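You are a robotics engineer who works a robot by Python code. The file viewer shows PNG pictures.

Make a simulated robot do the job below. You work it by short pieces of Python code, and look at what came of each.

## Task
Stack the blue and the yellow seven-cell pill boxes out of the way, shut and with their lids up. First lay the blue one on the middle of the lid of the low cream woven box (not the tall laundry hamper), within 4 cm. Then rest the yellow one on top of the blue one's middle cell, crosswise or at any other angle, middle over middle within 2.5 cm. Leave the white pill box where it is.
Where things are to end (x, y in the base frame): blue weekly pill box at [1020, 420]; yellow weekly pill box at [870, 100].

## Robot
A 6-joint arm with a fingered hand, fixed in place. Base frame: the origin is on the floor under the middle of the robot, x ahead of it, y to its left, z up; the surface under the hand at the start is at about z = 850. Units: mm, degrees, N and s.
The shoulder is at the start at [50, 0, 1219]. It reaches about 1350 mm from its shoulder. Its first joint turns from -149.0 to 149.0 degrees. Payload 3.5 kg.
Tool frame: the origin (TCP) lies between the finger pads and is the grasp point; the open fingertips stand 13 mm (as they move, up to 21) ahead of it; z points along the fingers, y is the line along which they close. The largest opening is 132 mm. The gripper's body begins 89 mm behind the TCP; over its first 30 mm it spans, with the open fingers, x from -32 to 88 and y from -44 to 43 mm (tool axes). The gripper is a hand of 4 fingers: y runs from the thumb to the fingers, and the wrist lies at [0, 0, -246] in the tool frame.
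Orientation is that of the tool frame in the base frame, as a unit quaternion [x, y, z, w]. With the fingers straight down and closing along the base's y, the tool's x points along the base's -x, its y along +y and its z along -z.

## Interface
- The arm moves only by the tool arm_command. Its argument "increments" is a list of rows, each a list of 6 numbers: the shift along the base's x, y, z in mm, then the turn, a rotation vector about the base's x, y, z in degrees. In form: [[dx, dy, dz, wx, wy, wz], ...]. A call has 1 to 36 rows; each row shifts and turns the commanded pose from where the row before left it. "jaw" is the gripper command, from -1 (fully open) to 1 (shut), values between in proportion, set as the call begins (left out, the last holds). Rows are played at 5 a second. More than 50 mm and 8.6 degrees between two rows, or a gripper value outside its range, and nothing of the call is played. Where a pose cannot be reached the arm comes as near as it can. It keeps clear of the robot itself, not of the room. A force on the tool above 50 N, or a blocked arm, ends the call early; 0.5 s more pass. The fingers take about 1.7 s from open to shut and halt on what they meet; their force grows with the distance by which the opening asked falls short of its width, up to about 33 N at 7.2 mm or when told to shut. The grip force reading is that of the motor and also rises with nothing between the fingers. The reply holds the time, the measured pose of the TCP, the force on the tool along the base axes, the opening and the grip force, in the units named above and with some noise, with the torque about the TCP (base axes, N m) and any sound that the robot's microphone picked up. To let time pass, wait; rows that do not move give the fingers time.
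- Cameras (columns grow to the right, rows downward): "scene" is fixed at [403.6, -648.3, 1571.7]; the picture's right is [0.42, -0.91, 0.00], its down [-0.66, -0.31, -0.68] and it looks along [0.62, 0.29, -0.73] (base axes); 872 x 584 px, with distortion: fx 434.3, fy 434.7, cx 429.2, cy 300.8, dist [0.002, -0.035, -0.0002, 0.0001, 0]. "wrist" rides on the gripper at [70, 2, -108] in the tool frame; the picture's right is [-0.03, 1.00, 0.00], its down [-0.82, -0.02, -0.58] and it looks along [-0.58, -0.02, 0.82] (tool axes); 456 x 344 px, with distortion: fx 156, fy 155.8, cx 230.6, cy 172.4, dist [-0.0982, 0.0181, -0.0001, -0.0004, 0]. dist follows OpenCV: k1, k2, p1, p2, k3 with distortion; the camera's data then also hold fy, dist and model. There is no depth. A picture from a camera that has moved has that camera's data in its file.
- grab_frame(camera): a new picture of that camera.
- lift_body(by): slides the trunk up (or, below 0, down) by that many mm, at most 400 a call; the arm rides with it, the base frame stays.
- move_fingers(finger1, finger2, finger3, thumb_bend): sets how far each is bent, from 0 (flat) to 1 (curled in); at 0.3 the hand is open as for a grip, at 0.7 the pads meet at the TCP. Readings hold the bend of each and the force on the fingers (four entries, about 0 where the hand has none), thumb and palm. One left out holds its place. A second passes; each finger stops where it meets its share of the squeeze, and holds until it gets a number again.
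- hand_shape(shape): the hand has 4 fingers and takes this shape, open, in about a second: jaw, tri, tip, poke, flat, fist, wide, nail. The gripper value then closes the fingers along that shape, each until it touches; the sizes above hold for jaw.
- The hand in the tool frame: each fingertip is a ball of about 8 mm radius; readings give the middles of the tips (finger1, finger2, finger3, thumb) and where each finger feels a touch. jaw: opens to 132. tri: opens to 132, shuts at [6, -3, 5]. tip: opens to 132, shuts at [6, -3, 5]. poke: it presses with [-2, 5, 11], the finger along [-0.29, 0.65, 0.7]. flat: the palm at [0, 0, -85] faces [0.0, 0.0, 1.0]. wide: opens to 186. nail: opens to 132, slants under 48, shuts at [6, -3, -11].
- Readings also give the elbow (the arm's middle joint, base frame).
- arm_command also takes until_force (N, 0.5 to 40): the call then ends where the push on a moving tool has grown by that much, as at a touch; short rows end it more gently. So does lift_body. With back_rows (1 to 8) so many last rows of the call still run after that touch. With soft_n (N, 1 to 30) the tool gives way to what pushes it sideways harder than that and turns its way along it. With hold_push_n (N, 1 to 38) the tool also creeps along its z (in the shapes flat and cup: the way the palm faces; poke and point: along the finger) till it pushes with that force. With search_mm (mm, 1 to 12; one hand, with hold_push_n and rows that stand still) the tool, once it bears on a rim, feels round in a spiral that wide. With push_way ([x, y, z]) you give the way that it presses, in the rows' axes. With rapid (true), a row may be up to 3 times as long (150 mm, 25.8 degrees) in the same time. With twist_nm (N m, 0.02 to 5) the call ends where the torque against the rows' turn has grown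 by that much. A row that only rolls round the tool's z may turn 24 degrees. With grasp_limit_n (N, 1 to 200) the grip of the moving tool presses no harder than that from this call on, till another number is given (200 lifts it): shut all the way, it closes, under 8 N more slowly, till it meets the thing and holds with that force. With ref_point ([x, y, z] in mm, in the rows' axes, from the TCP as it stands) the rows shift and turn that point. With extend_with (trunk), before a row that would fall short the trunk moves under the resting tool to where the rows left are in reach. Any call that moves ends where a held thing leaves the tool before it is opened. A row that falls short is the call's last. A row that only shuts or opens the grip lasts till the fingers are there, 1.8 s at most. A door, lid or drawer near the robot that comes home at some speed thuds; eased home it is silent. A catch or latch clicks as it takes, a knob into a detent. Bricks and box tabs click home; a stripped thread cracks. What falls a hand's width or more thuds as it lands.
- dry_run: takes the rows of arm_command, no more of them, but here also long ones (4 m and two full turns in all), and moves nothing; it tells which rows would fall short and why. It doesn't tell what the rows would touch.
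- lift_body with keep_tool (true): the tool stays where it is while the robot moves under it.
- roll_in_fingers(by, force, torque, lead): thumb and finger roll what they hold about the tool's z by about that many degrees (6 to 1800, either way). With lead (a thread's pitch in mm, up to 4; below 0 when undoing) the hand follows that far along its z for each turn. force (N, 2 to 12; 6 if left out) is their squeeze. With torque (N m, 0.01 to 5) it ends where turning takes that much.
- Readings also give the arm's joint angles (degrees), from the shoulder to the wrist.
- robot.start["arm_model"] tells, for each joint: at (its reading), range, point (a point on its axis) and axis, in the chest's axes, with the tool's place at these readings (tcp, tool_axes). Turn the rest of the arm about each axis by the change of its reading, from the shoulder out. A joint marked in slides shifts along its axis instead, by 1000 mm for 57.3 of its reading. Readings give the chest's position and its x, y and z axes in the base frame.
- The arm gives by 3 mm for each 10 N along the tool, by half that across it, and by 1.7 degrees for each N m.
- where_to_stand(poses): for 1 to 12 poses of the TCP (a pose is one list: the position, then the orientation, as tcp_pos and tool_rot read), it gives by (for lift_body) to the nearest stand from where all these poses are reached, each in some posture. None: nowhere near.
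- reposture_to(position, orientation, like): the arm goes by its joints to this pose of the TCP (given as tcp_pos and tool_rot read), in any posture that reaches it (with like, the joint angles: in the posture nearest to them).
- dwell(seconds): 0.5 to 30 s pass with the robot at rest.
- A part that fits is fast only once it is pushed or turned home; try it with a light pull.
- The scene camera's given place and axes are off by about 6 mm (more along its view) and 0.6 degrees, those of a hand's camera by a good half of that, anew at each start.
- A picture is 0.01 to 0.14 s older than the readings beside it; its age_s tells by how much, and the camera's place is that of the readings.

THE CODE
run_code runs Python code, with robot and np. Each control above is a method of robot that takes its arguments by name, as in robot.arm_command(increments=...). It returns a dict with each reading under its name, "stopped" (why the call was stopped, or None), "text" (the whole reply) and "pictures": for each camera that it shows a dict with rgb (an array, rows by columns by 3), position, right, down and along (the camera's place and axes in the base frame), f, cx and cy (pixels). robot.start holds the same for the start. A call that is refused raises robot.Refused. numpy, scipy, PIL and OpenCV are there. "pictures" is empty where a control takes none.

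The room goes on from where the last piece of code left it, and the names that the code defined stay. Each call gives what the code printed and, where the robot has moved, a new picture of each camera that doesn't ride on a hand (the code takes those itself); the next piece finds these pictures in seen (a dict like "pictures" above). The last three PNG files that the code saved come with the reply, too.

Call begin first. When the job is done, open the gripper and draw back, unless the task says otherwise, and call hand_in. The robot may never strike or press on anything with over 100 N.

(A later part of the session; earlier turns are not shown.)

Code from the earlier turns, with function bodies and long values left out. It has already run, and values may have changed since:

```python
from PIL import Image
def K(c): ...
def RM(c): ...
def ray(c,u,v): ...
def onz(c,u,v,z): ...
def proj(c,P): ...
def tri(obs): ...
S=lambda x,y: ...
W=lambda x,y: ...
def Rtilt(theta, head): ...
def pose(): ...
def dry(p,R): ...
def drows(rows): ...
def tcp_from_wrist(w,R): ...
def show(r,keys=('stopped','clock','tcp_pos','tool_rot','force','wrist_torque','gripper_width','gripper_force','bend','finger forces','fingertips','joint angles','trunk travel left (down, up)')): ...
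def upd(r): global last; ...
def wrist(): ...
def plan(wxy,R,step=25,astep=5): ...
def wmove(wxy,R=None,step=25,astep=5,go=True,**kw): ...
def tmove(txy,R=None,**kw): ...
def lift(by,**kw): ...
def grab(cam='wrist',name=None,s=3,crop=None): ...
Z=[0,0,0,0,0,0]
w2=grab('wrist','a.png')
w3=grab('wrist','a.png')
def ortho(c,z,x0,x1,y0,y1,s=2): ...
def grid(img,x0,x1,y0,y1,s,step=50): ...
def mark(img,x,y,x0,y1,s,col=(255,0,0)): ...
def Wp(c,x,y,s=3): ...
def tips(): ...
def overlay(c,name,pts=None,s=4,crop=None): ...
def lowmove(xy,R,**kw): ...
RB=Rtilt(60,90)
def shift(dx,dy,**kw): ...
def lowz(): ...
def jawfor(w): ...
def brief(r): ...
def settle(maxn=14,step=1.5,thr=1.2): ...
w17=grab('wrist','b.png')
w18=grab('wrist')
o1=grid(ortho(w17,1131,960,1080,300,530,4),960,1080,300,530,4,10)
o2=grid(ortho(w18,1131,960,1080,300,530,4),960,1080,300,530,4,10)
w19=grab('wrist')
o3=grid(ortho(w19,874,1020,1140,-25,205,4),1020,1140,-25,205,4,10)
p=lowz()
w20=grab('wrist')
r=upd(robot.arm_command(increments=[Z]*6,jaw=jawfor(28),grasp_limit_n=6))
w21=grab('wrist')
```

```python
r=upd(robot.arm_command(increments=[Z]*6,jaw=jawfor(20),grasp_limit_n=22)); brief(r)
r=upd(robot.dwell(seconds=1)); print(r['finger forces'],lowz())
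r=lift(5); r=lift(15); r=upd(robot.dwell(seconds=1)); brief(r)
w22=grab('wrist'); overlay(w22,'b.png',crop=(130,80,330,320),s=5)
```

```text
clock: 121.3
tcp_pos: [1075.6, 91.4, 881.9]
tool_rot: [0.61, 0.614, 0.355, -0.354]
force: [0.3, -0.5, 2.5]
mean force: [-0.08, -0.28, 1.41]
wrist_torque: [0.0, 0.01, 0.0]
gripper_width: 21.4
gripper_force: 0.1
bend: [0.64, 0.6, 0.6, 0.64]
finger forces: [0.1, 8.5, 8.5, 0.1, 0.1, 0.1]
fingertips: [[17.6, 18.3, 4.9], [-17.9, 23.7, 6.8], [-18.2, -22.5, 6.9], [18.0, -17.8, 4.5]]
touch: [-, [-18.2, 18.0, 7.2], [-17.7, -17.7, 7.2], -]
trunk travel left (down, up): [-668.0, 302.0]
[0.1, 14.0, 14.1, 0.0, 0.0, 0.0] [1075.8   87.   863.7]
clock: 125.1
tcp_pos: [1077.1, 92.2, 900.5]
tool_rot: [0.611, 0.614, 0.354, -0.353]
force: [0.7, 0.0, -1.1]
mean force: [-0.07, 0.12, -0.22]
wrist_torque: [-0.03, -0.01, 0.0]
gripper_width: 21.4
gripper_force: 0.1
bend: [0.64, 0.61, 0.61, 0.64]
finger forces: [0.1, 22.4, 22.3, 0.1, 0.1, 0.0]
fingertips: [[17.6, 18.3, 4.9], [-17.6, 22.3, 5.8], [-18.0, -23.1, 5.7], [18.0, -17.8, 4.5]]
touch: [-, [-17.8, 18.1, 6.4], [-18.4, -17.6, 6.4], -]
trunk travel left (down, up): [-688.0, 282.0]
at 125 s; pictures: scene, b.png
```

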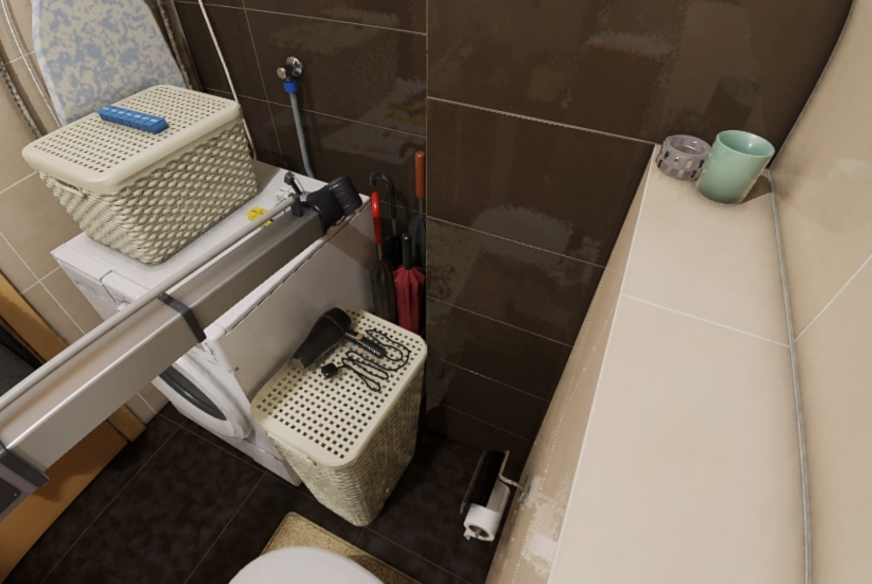

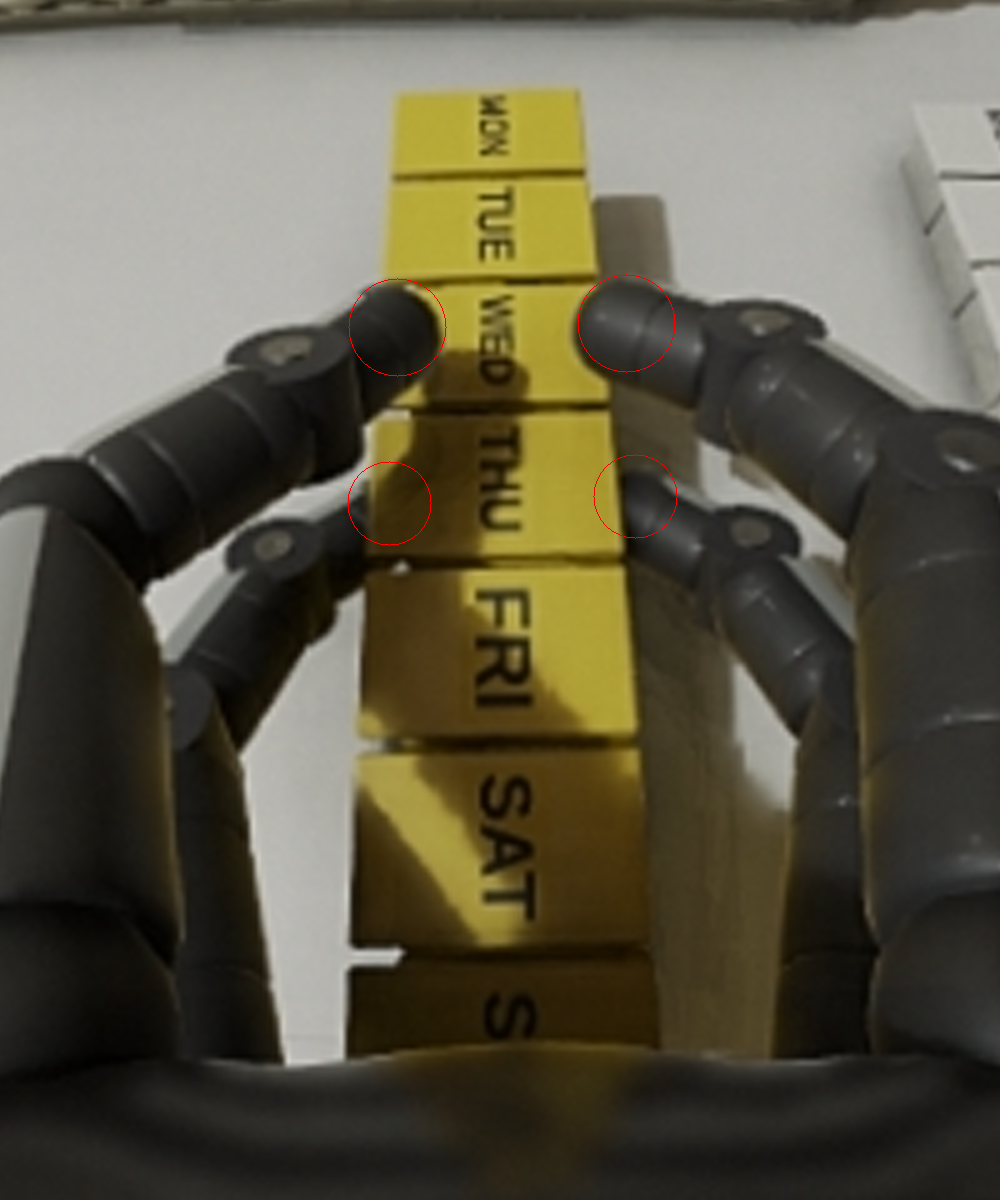

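```python
print('towel pts',tri([Wp(w2,238,153),Wp(w3,118,160)]),tri([Wp(w2,392,340),Wp(w3,315,345)]),tri([Wp(w2,325,110),Wp(w3,215,122)]))
r=lift(60); r=lift(r['trunk travel left (down, up)'][1]-2); print(lowz(),r['finger forces'])
r=lowmove([1019,100],RB,step=15)
for h in (60,30,0):
    r=lowmove([1019,100],Rtilt(60,h),step=15,astep=4); print(lowz(),r['joint angles'],r['finger forces'])
w23=grab('wrist'); overlay(w23,'a.png',s=3)
lowmove([1019,415],Rtilt(60,0),step=15,go=False)
```

```text
towel pts (array([ 471.8,  534. , 1092.1]), [array([-0.3, -0.6]), array([0.4, 0.6])]) (array([480.3, 539.3, 846.3]), [array([-0.1, -0.4]), array([0.1, 0.4])]) (array([ 531.9,  604.4, 1091.5]), [array([-0.1, -0.1]), array([0.1, 0.1])])
[1076.7   88.1 1162.8] [0.0, 22.3, 22.4, 0.0, 0.1, 0.0]
[1019.9  100.3 1162.9] [5.4, 0.0, 10.5, 11.9, 57.6, -69.1, 12.9] [0.0, 22.4, 22.4, 0.0, 0.0, 0.0]
[1018.8   99.3 1161.8] [0.3, 0.0, 8.1, 9.5, 41.1, -41.6, 40.6] [0.0, 22.5, 22.5, 0.0, 0.1, 0.0]
[1019.4  100.6 1161.7] [-7.6, 0.0, 7.5, 8.9, -13.0, -30.9, 105.1] [0.1, 22.5, 22.4, 0.0, 0.1, 0.1]
DRY: every row is in reach
fingertips at the last pose, as now bent (base frame): [[1038.0, 398.0, 1193.0], [1021.0, 393.0, 1162.0], [1021.0, 439.0, 1162.0], [1038.0, 434.0, 1193.0]]
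at 139 s; pictures: scene, a.png
```

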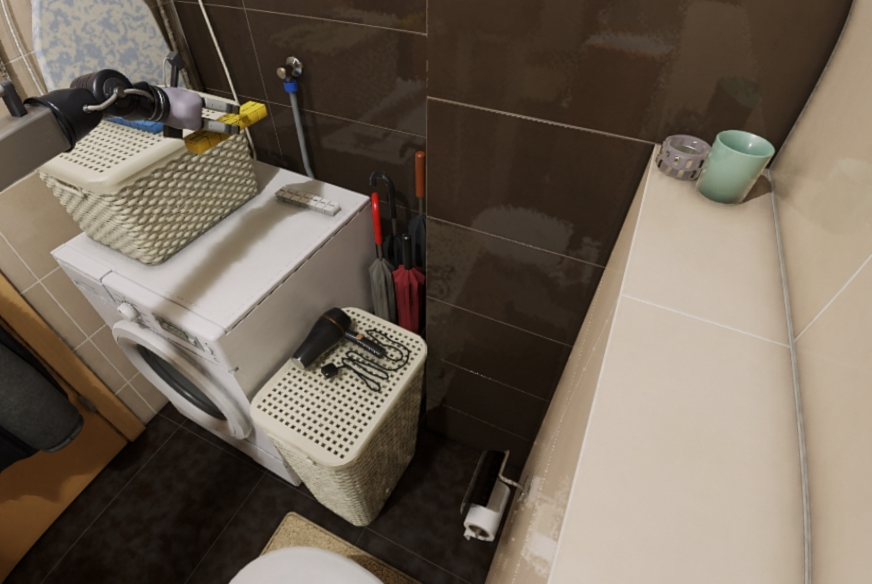

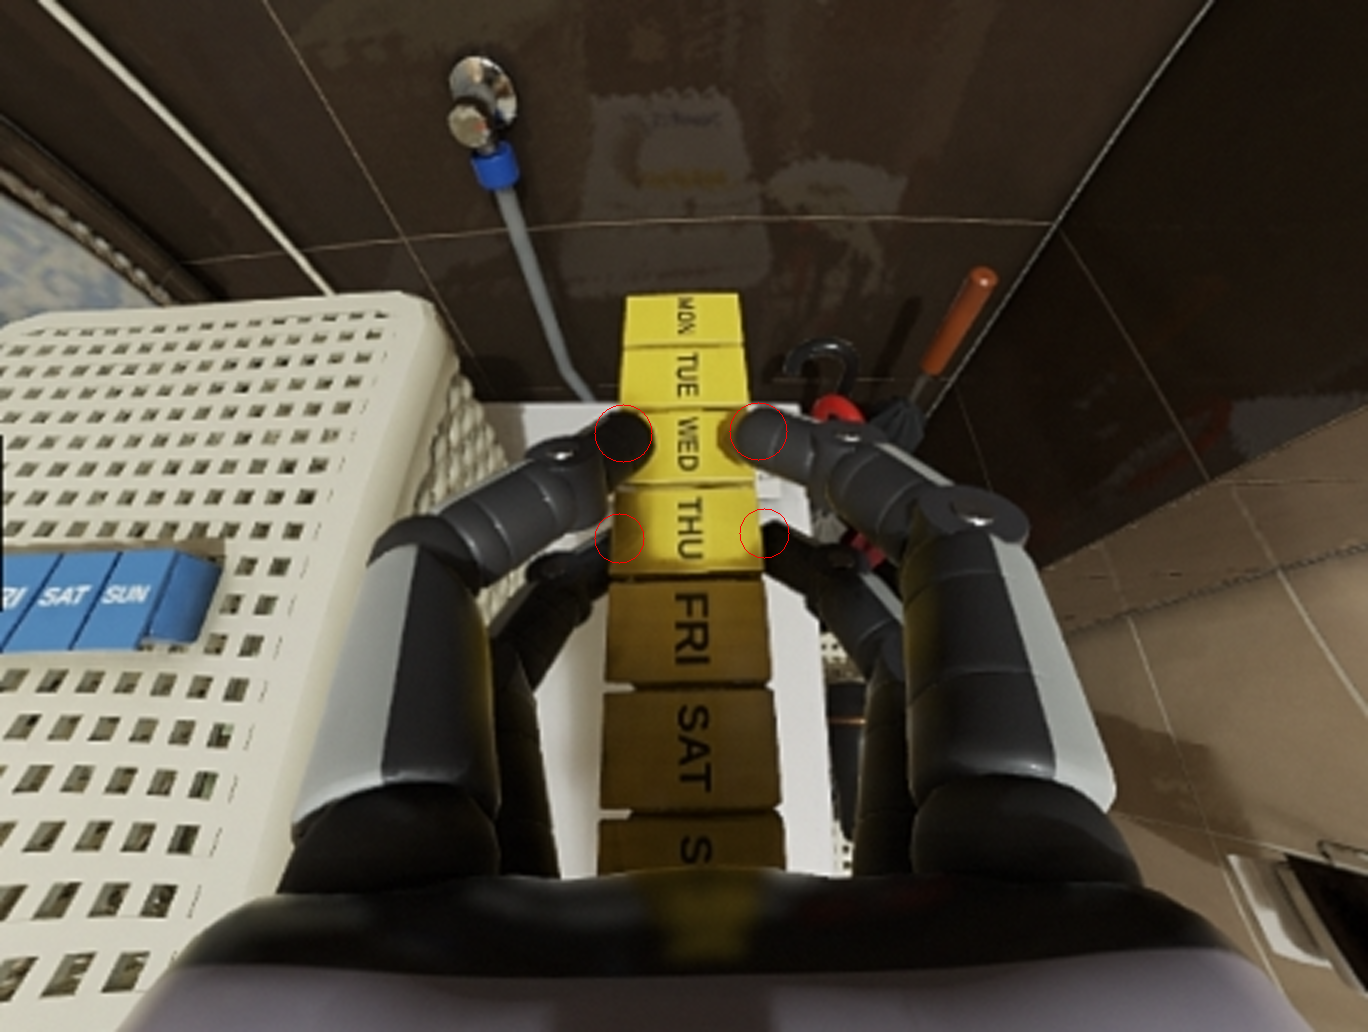

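```python
RY=Rtilt(60,0)
r=lowmove([1019,260],RY,step=12); print(lowz())
w24=grab('wrist')
r=lowmove([1019,414.5],RY,step=10,until_force=5); r=upd(robot.dwell(seconds=0.5)); print(lowz(),r['mean force'],r['finger forces'])
w25=grab('wrist'); overlay(w25,'a.png',s=3)
o1=grid(ortho(w24,1131,960,1080,300,530,4),960,1080,300,530,4,10)
o2=grid(ortho(w25,1131,960,1080,300,530,4),960,1080,300,530,4,10)
Image.fromarray(np.hstack([o1,o2])).save('b.png')
s=grab('scene','c.png',8,(60,60,220,170))
```

```text
[1018.7  258.7 1161. ]
[1019.5  415.2 1163.8] [0.25, 0.12, -0.36] [0.0, 22.3, 22.4, 0.0, 0.0, 0.0]
at 150 s; pictures: scene, a.png, b.png, c.png
```

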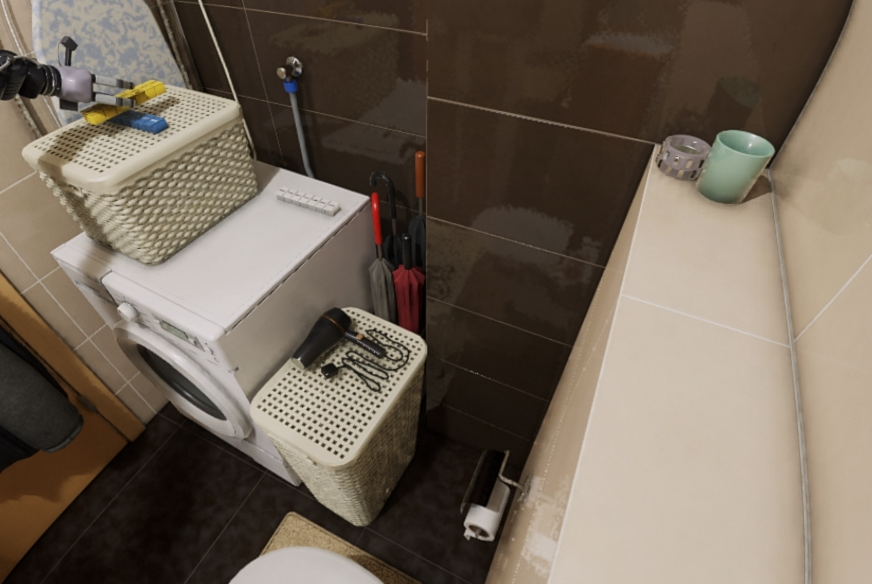

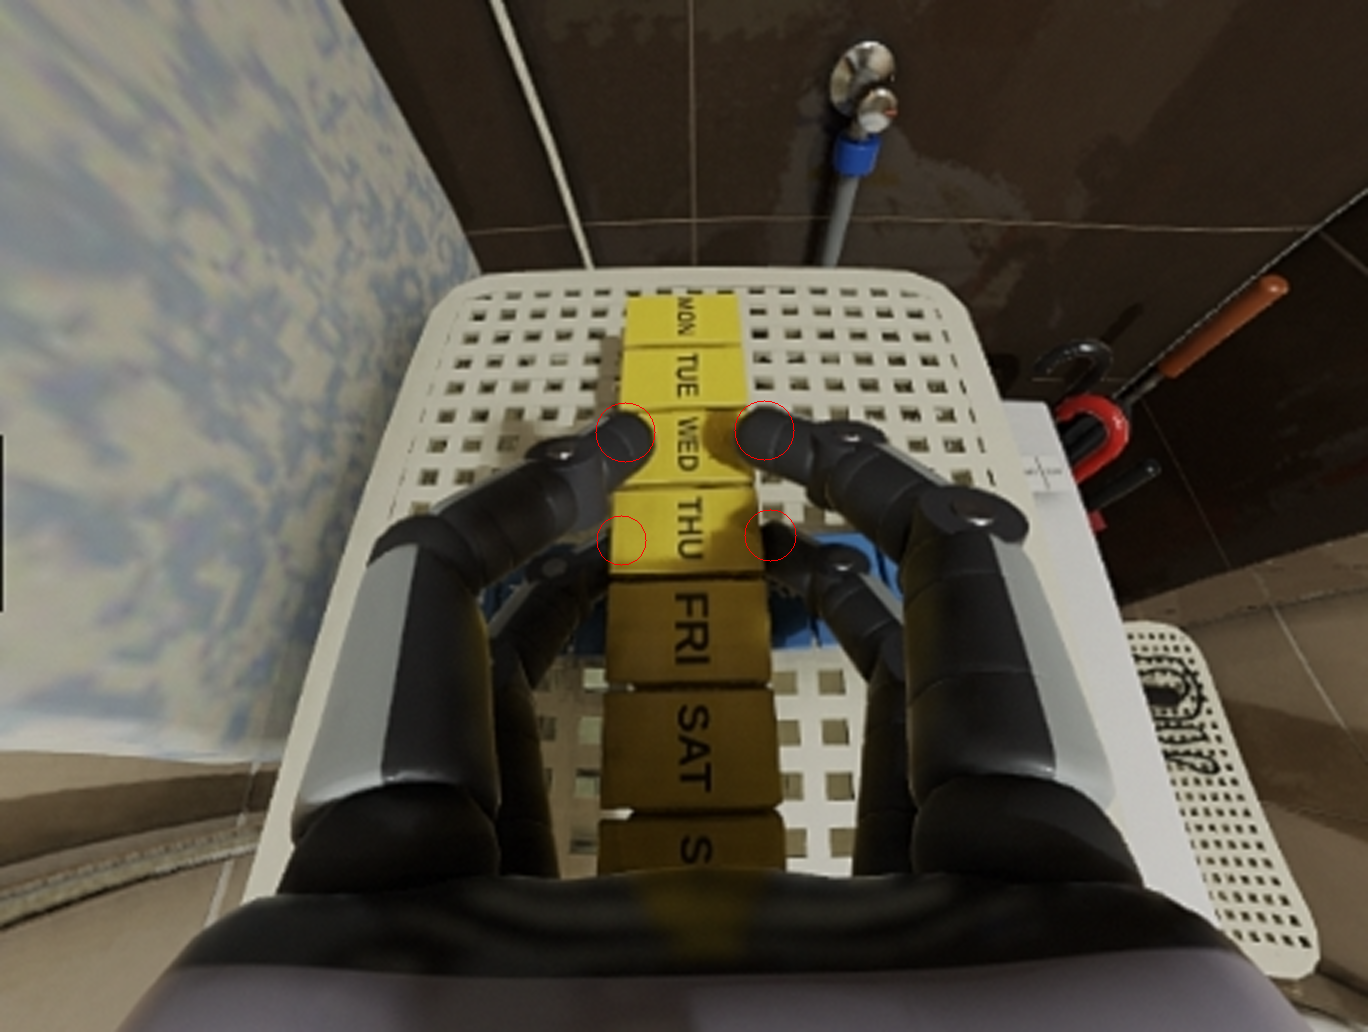

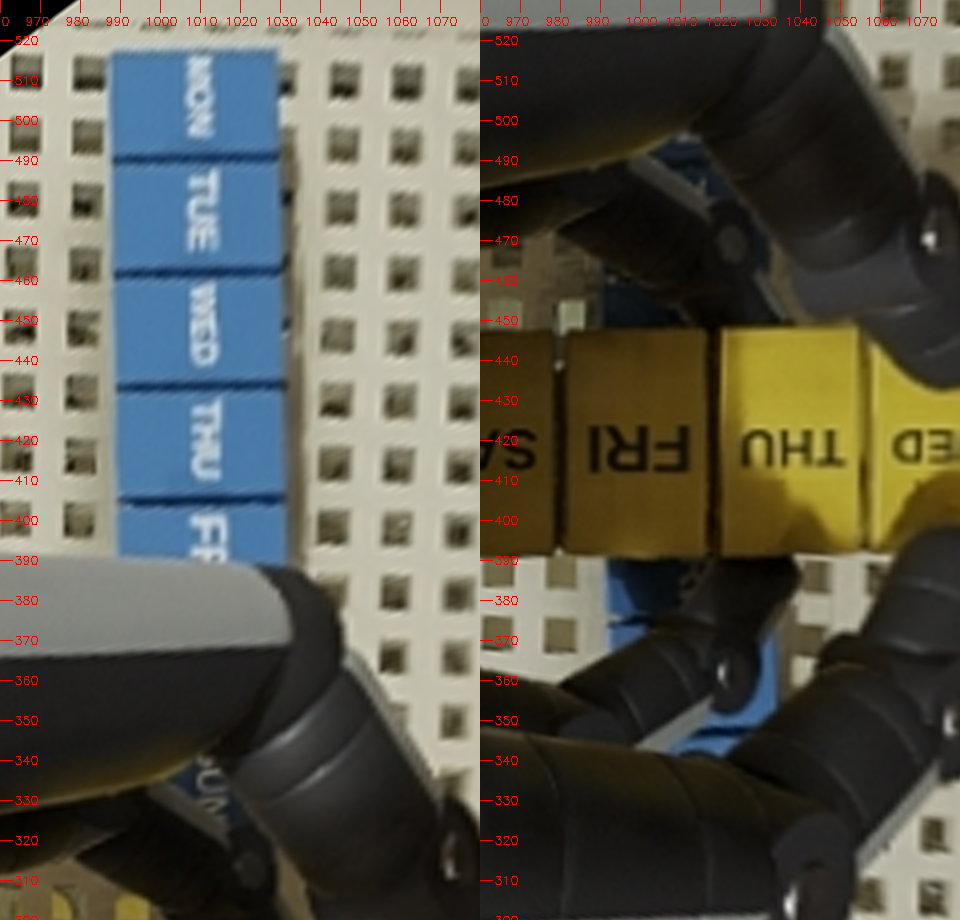

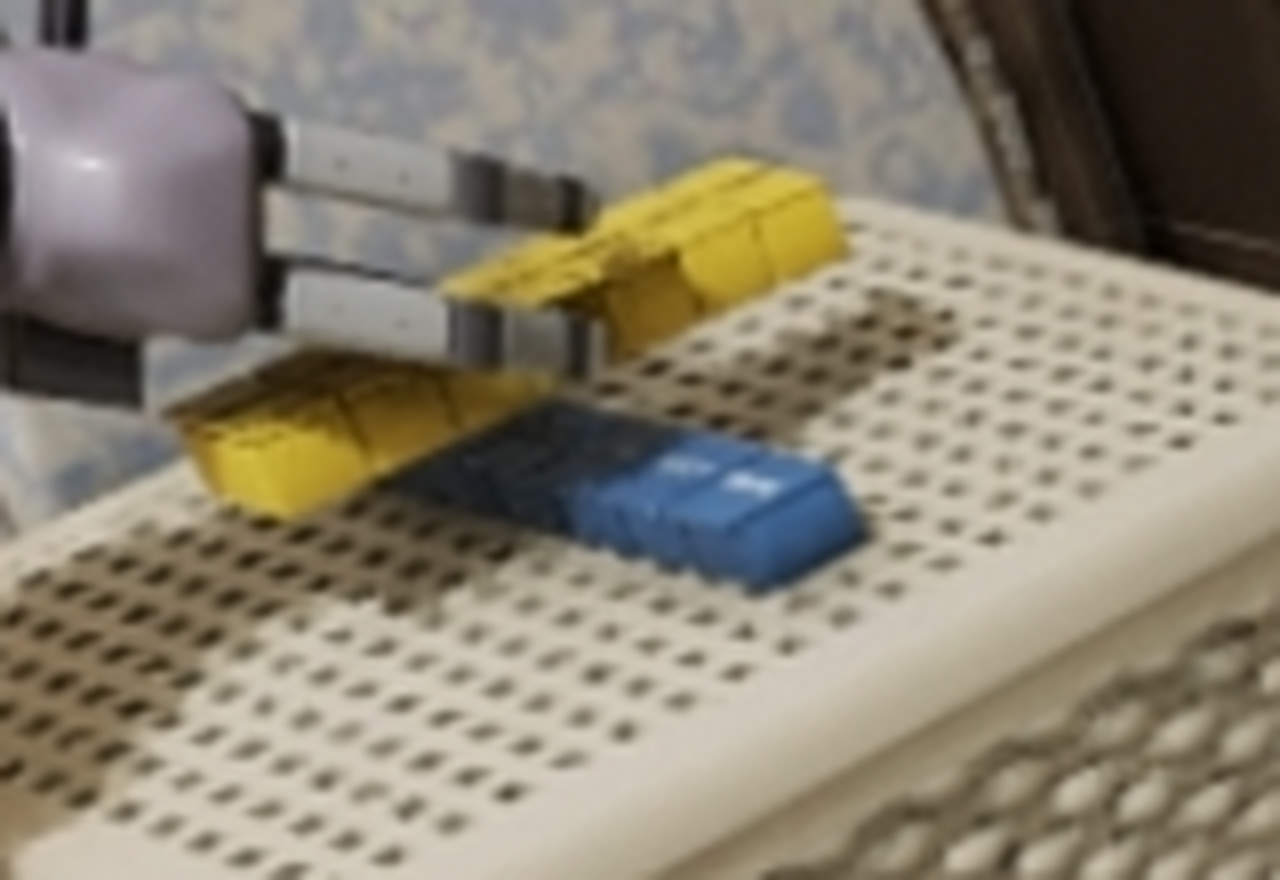

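```python
r=shift(-1.5,1); print(lowz())
r=lift(-11); print(lowz(),r['force'])
print(settle(step=1.2,thr=1.0))
w26=grab('wrist'); overlay(w26,'a.png',s=3)
s=grab('scene','c.png',8,(60,60,220,170))
```

```text
[1017.7  417.9 1162.8]
[1019.   417.  1151.9] [-0.1, 0.6, 1.0]
base [0.09, 0.13, -0.57]
[1017.6  417.3 1150.8] [-0.28, -0.09, -0.61] [-0.01, 0.0, -0.02] [0.0, 22.4, 22.4, 0.0, 0.0, 0.0]
[1018.4  416.5 1148.9] [0.04, -0.15, -0.01] [0.0, 0.0, 0.02] [0.1, 22.5, 22.5, 0.0, 0.0, 0.1]
[1018.4  416.4 1148.2] [-0.01, -0.14, -0.85] [0.0, -0.01, 0.0] [0.0, 22.3, 22.4, 0.1, 0.0, 0.1]
[1019.8  417.6 1147. ] [0.1, 0.45, -0.45] [0.03, -0.04, -0.02] [0.0, 22.5, 22.4, 0.0, 0.0, 0.0]
[1018.6  415.8 1144.5] [-0.31, -0.23, -0.43] [0.01, 0.0, 0.02] [0.0, 22.4, 22.4, 0.0, 0.0, 0.0]
[1019.3  417.7 1144.3] [-0.03, -0.26, -0.62] [-0.01, -0.03, -0.04] [0.1, 22.4, 22.5, 0.0, 0.0, 0.0]
[1019.1  417.7 1143.9] [0.74, 0.1, 4.57] [-0.01, -0.02, 0.02] [0.1, 22.6, 22.6, 0.0, 0.0, 0.0]
True
at 160 s; pictures: scene, a.png, c.png
```

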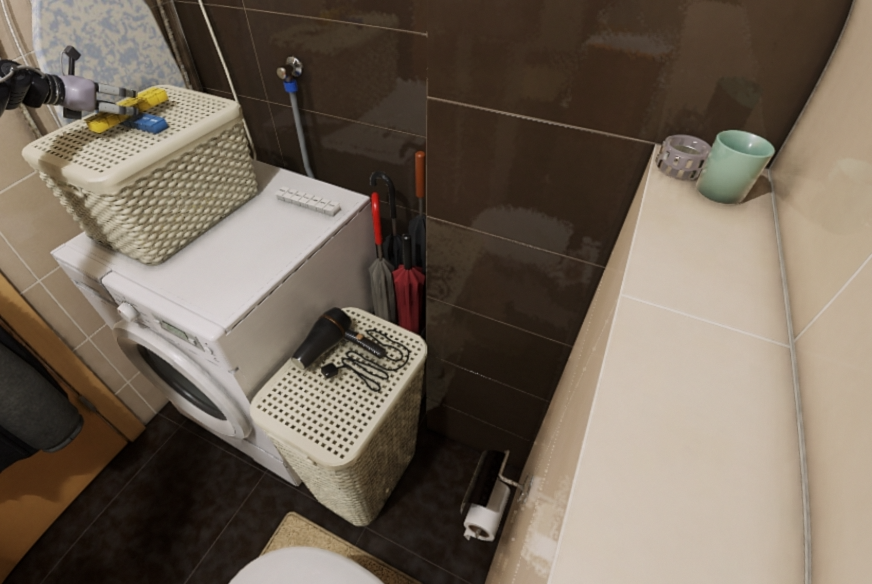

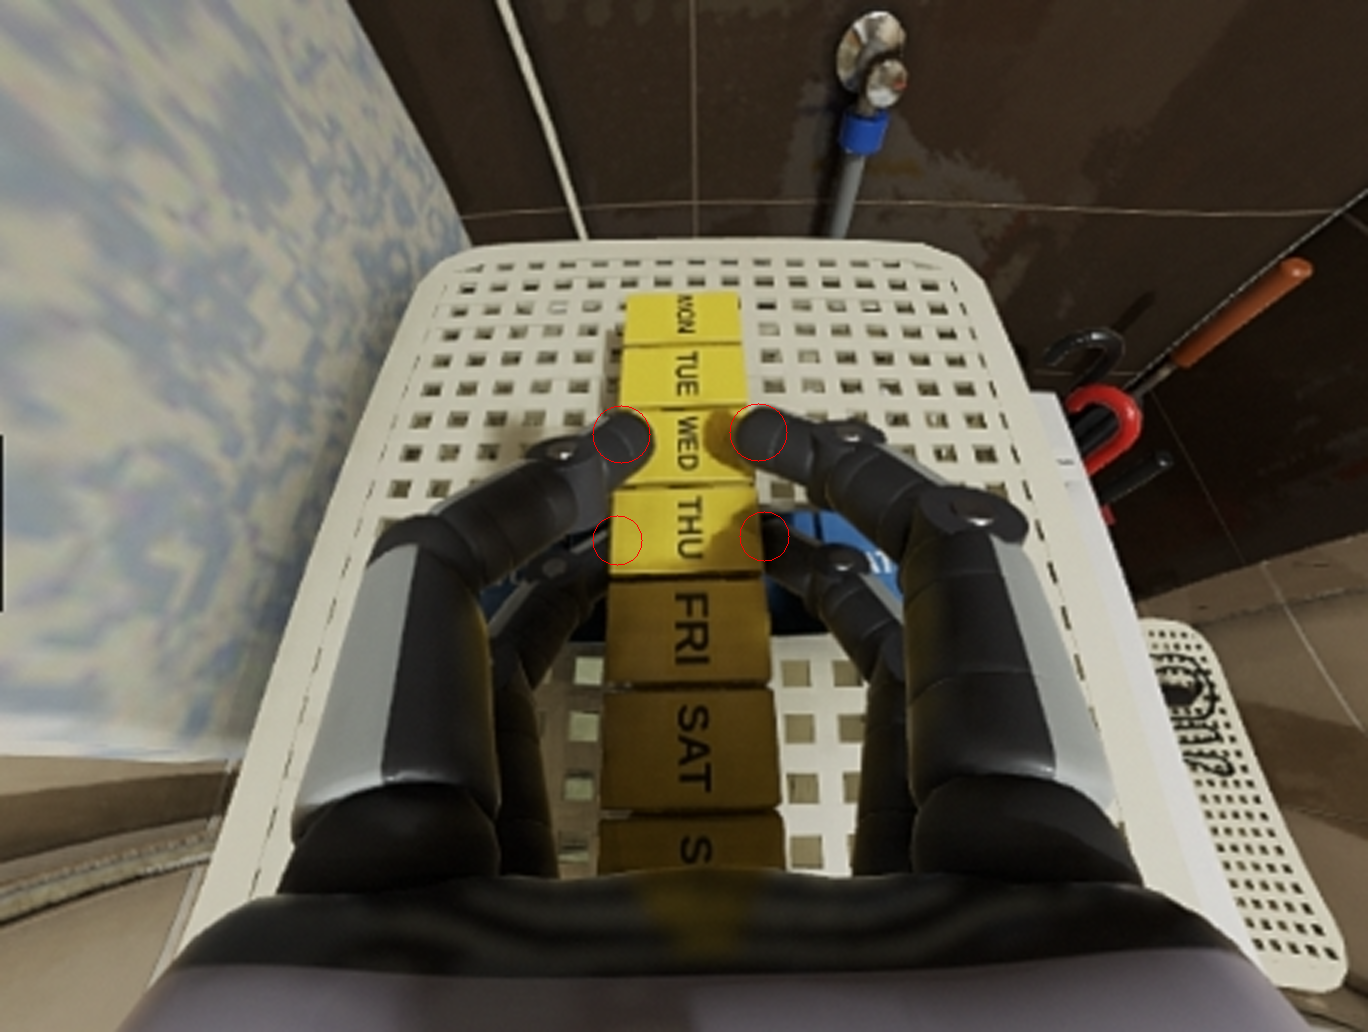

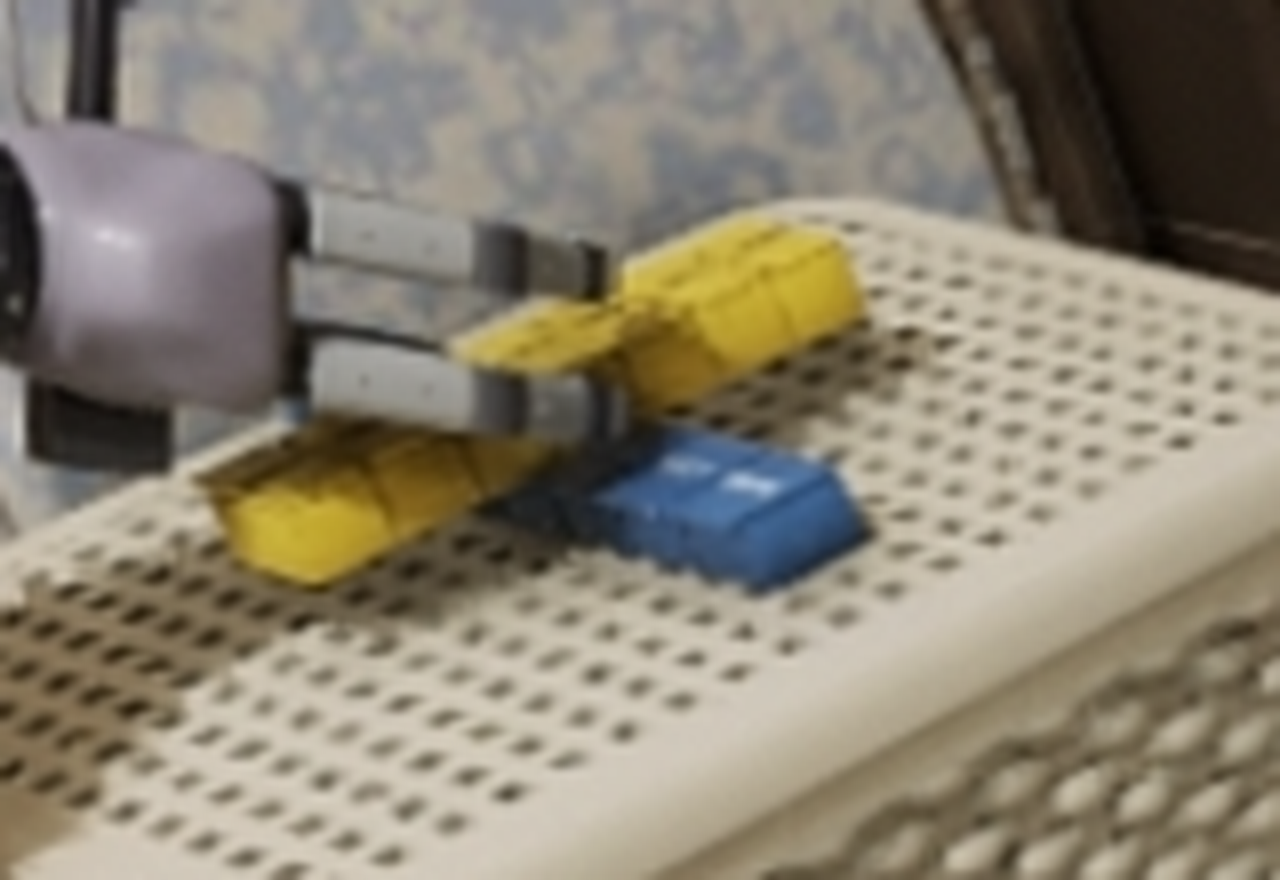

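```python
r=upd(robot.arm_command(increments=[Z]*7,jaw=jawfor(42))); brief(r)
r=upd(robot.arm_command(increments=[Z]*6,jaw=jawfor(90))); brief(r)
w27=grab('wrist'); overlay(w27,'a.png',s=3)
s=grab('scene','c.png',8,(60,60,220,170))
```

```text
clock: 163.4
tcp_pos: [1023.1, 417.0, 1162.6]
tool_rot: [0.865, 0.0, 0.501, 0.0]
force: [0.1, 0.1, -0.6]
mean force: [0.29, -0.09, 0.06]
wrist_torque: [0.01, -0.01, -0.01]
gripper_width: 40.3
gripper_force: 0.1
bend: [0.57, 0.6, 0.6, 0.57]
finger forces: [0.0, 1.8, 1.8, 0.0, 0.0, 0.0]
fingertips: [[17.6, 29.4, 4.1], [-18.0, 25.0, 4.2], [-18.0, -24.1, 4.6], [17.8, -29.2, 4.5]]
touch: [-, [-18.8, 18.1, 3.7], [-18.8, -17.2, 4.1], -]
trunk travel left (down, up): [-949.0, 21.0]
clock: 166.1
tcp_pos: [1023.1, 417.0, 1162.7]
tool_rot: [0.865, -0.001, 0.501, 0.001]
force: [0.4, 0.3, -0.2]
mean force: [-0.13, -0.06, 0.05]
wrist_torque: [-0.01, 0.04, 0.02]
gripper_width: 89.4
gripper_force: 0.0
bend: [0.43, 0.43, 0.43, 0.43]
finger forces: [0.0, 0.1, 0.0, 0.0, 0.0, 0.0]
fingertips: [[18.4, 52.9, 5.4], [-17.7, 53.3, 5.4], [-17.9, -52.6, 4.4], [18.0, -53.2, 4.9]]
trunk travel left (down, up): [-949.0, 21.0]
at 166 s; pictures: scene, a.png, c.png
```

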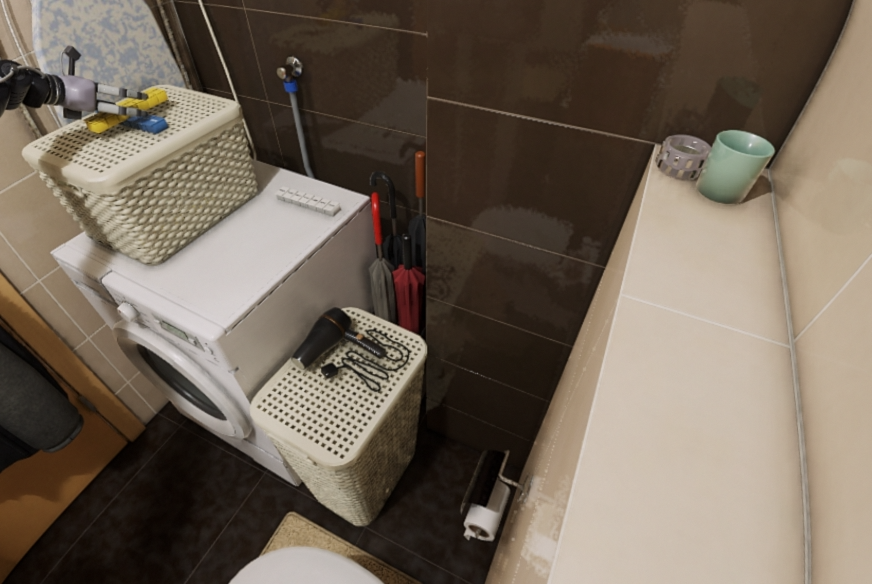

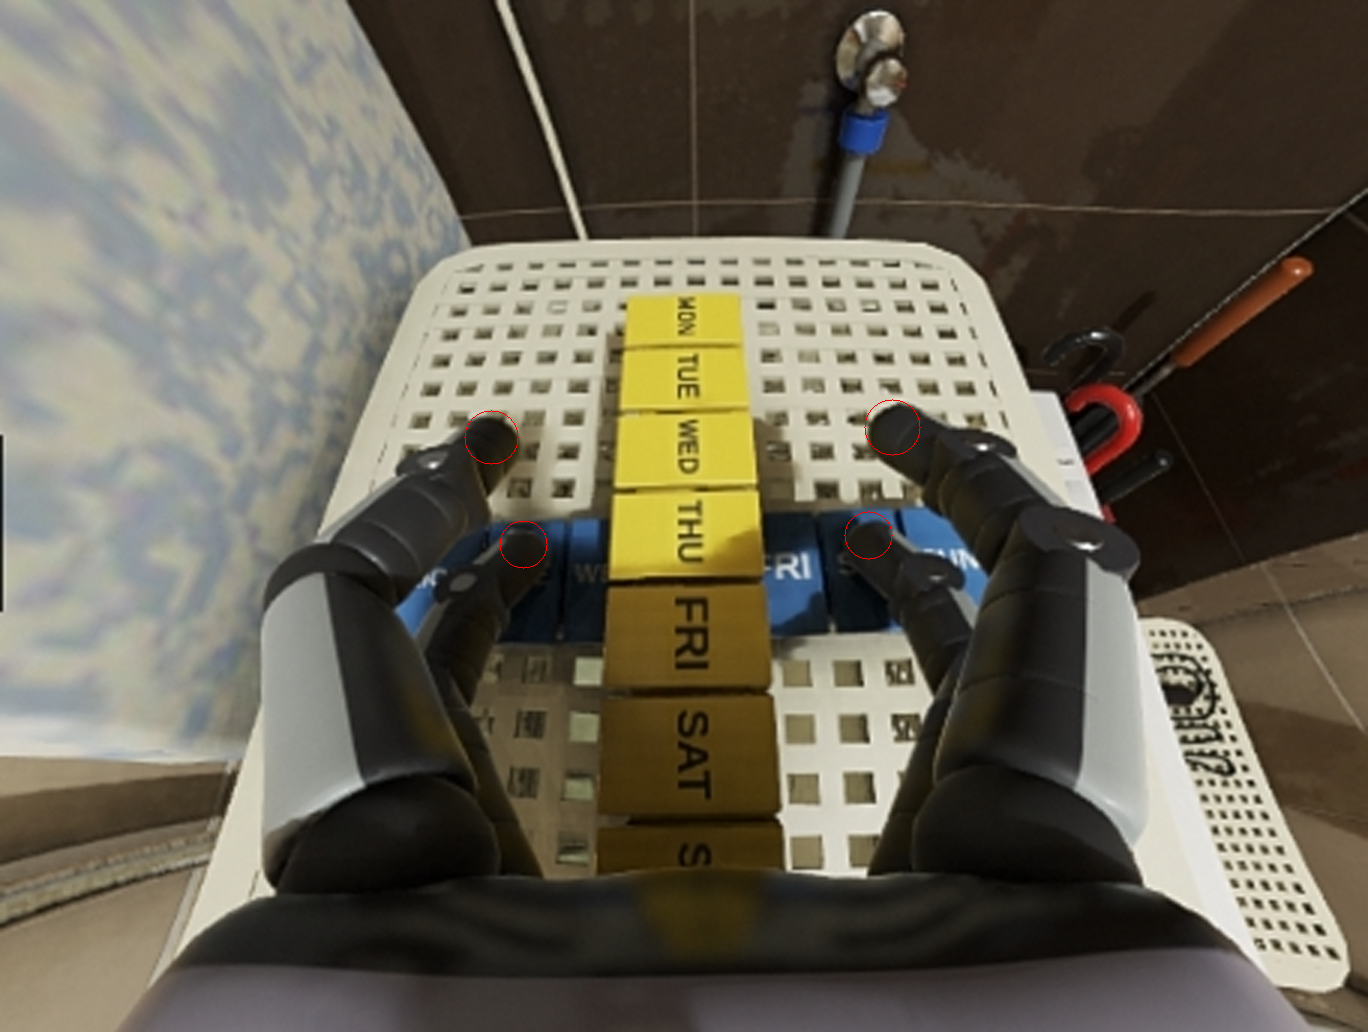

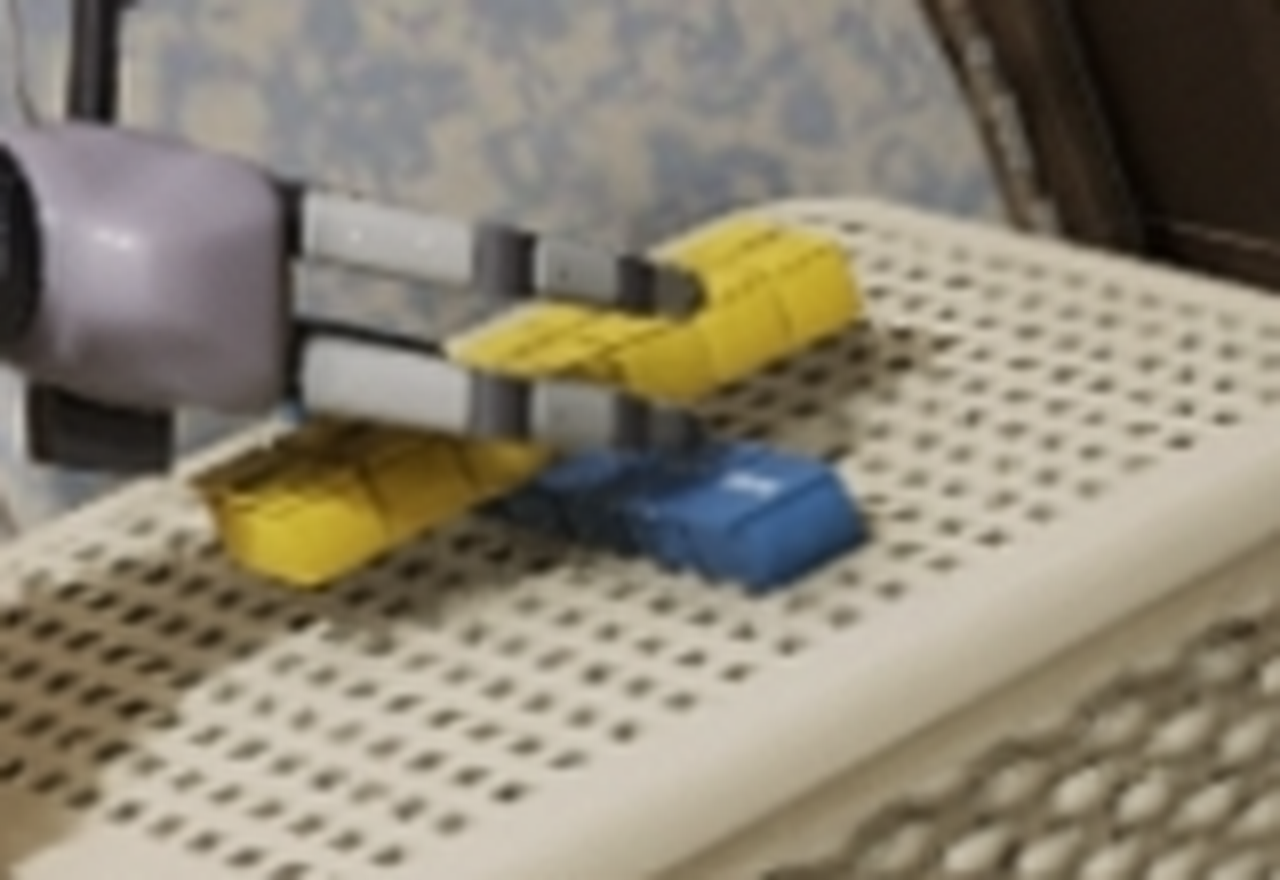

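```python
r=lift(18); print(lowz(),r['finger forces'])
r=wmove(wrist()[:2],Rtilt(72,0),astep=3); print(lowz(),r['finger forces'])
r=upd(robot.arm_command(increments=[Z]*4,jaw=-1,grasp_limit_n=200))
r=wmove([735,415],Rtilt(72,0),step=15); r=upd(robot.dwell(seconds=0.5)); print(lowz(),r['finger forces'])
w28=grab('wrist','a.png')
r=wmove([735,100],Rtilt(72,0),step=20); r=upd(robot.dwell(seconds=3)); brief(r)
w29=grab('wrist')
o1=grid(ortho(w28,1131,890,1150,290,540,3),890,1150,290,540,3,20)
o2=grid(ortho(w28,1155,890,1150,290,540,3),890,1150,290,540,3,20)
Image.fromarray(np.hstack([o1,o2])).save('b.png')
s=grab('scene','c.png',5,(0,50,380,300))
```

```text
[1019.1  416.8 1161.4] [0.1, 0.0, 0.0, 0.0, 0.1, 0.0]
[1044.7  417.4 1208.3] [0.1, 0.0, 0.0, 0.0, 0.0, 0.0]
[ 966.1  414.2 1207.9] [0.0, 0.0, 0.0, 0.0, 0.1, 0.0]
clock: 178.8
tcp_pos: [970.8, 100.7, 1227.2]
tool_rot: [0.808, 0.003, 0.589, -0.003]
force: [-0.2, -0.8, 0.1]
mean force: [0.0, -0.12, -0.05]
wrist_torque: [0.0, 0.03, -0.02]
gripper_width: 132.0
gripper_force: 0.1
bend: [0.29, 0.29, 0.29, 0.3]
finger forces: [0.0, 0.1, 0.0, 0.0, 0.0, 0.0]
fingertips: [[18.4, 73.7, 6.2], [-18.3, 73.9, 5.3], [-18.2, -73.9, 4.9], [17.9, -74.0, 6.5]]
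trunk travel left (down, up): [-967.0, 3.0]
at 179 s; pictures: scene, a.png, b.png, c.png
```

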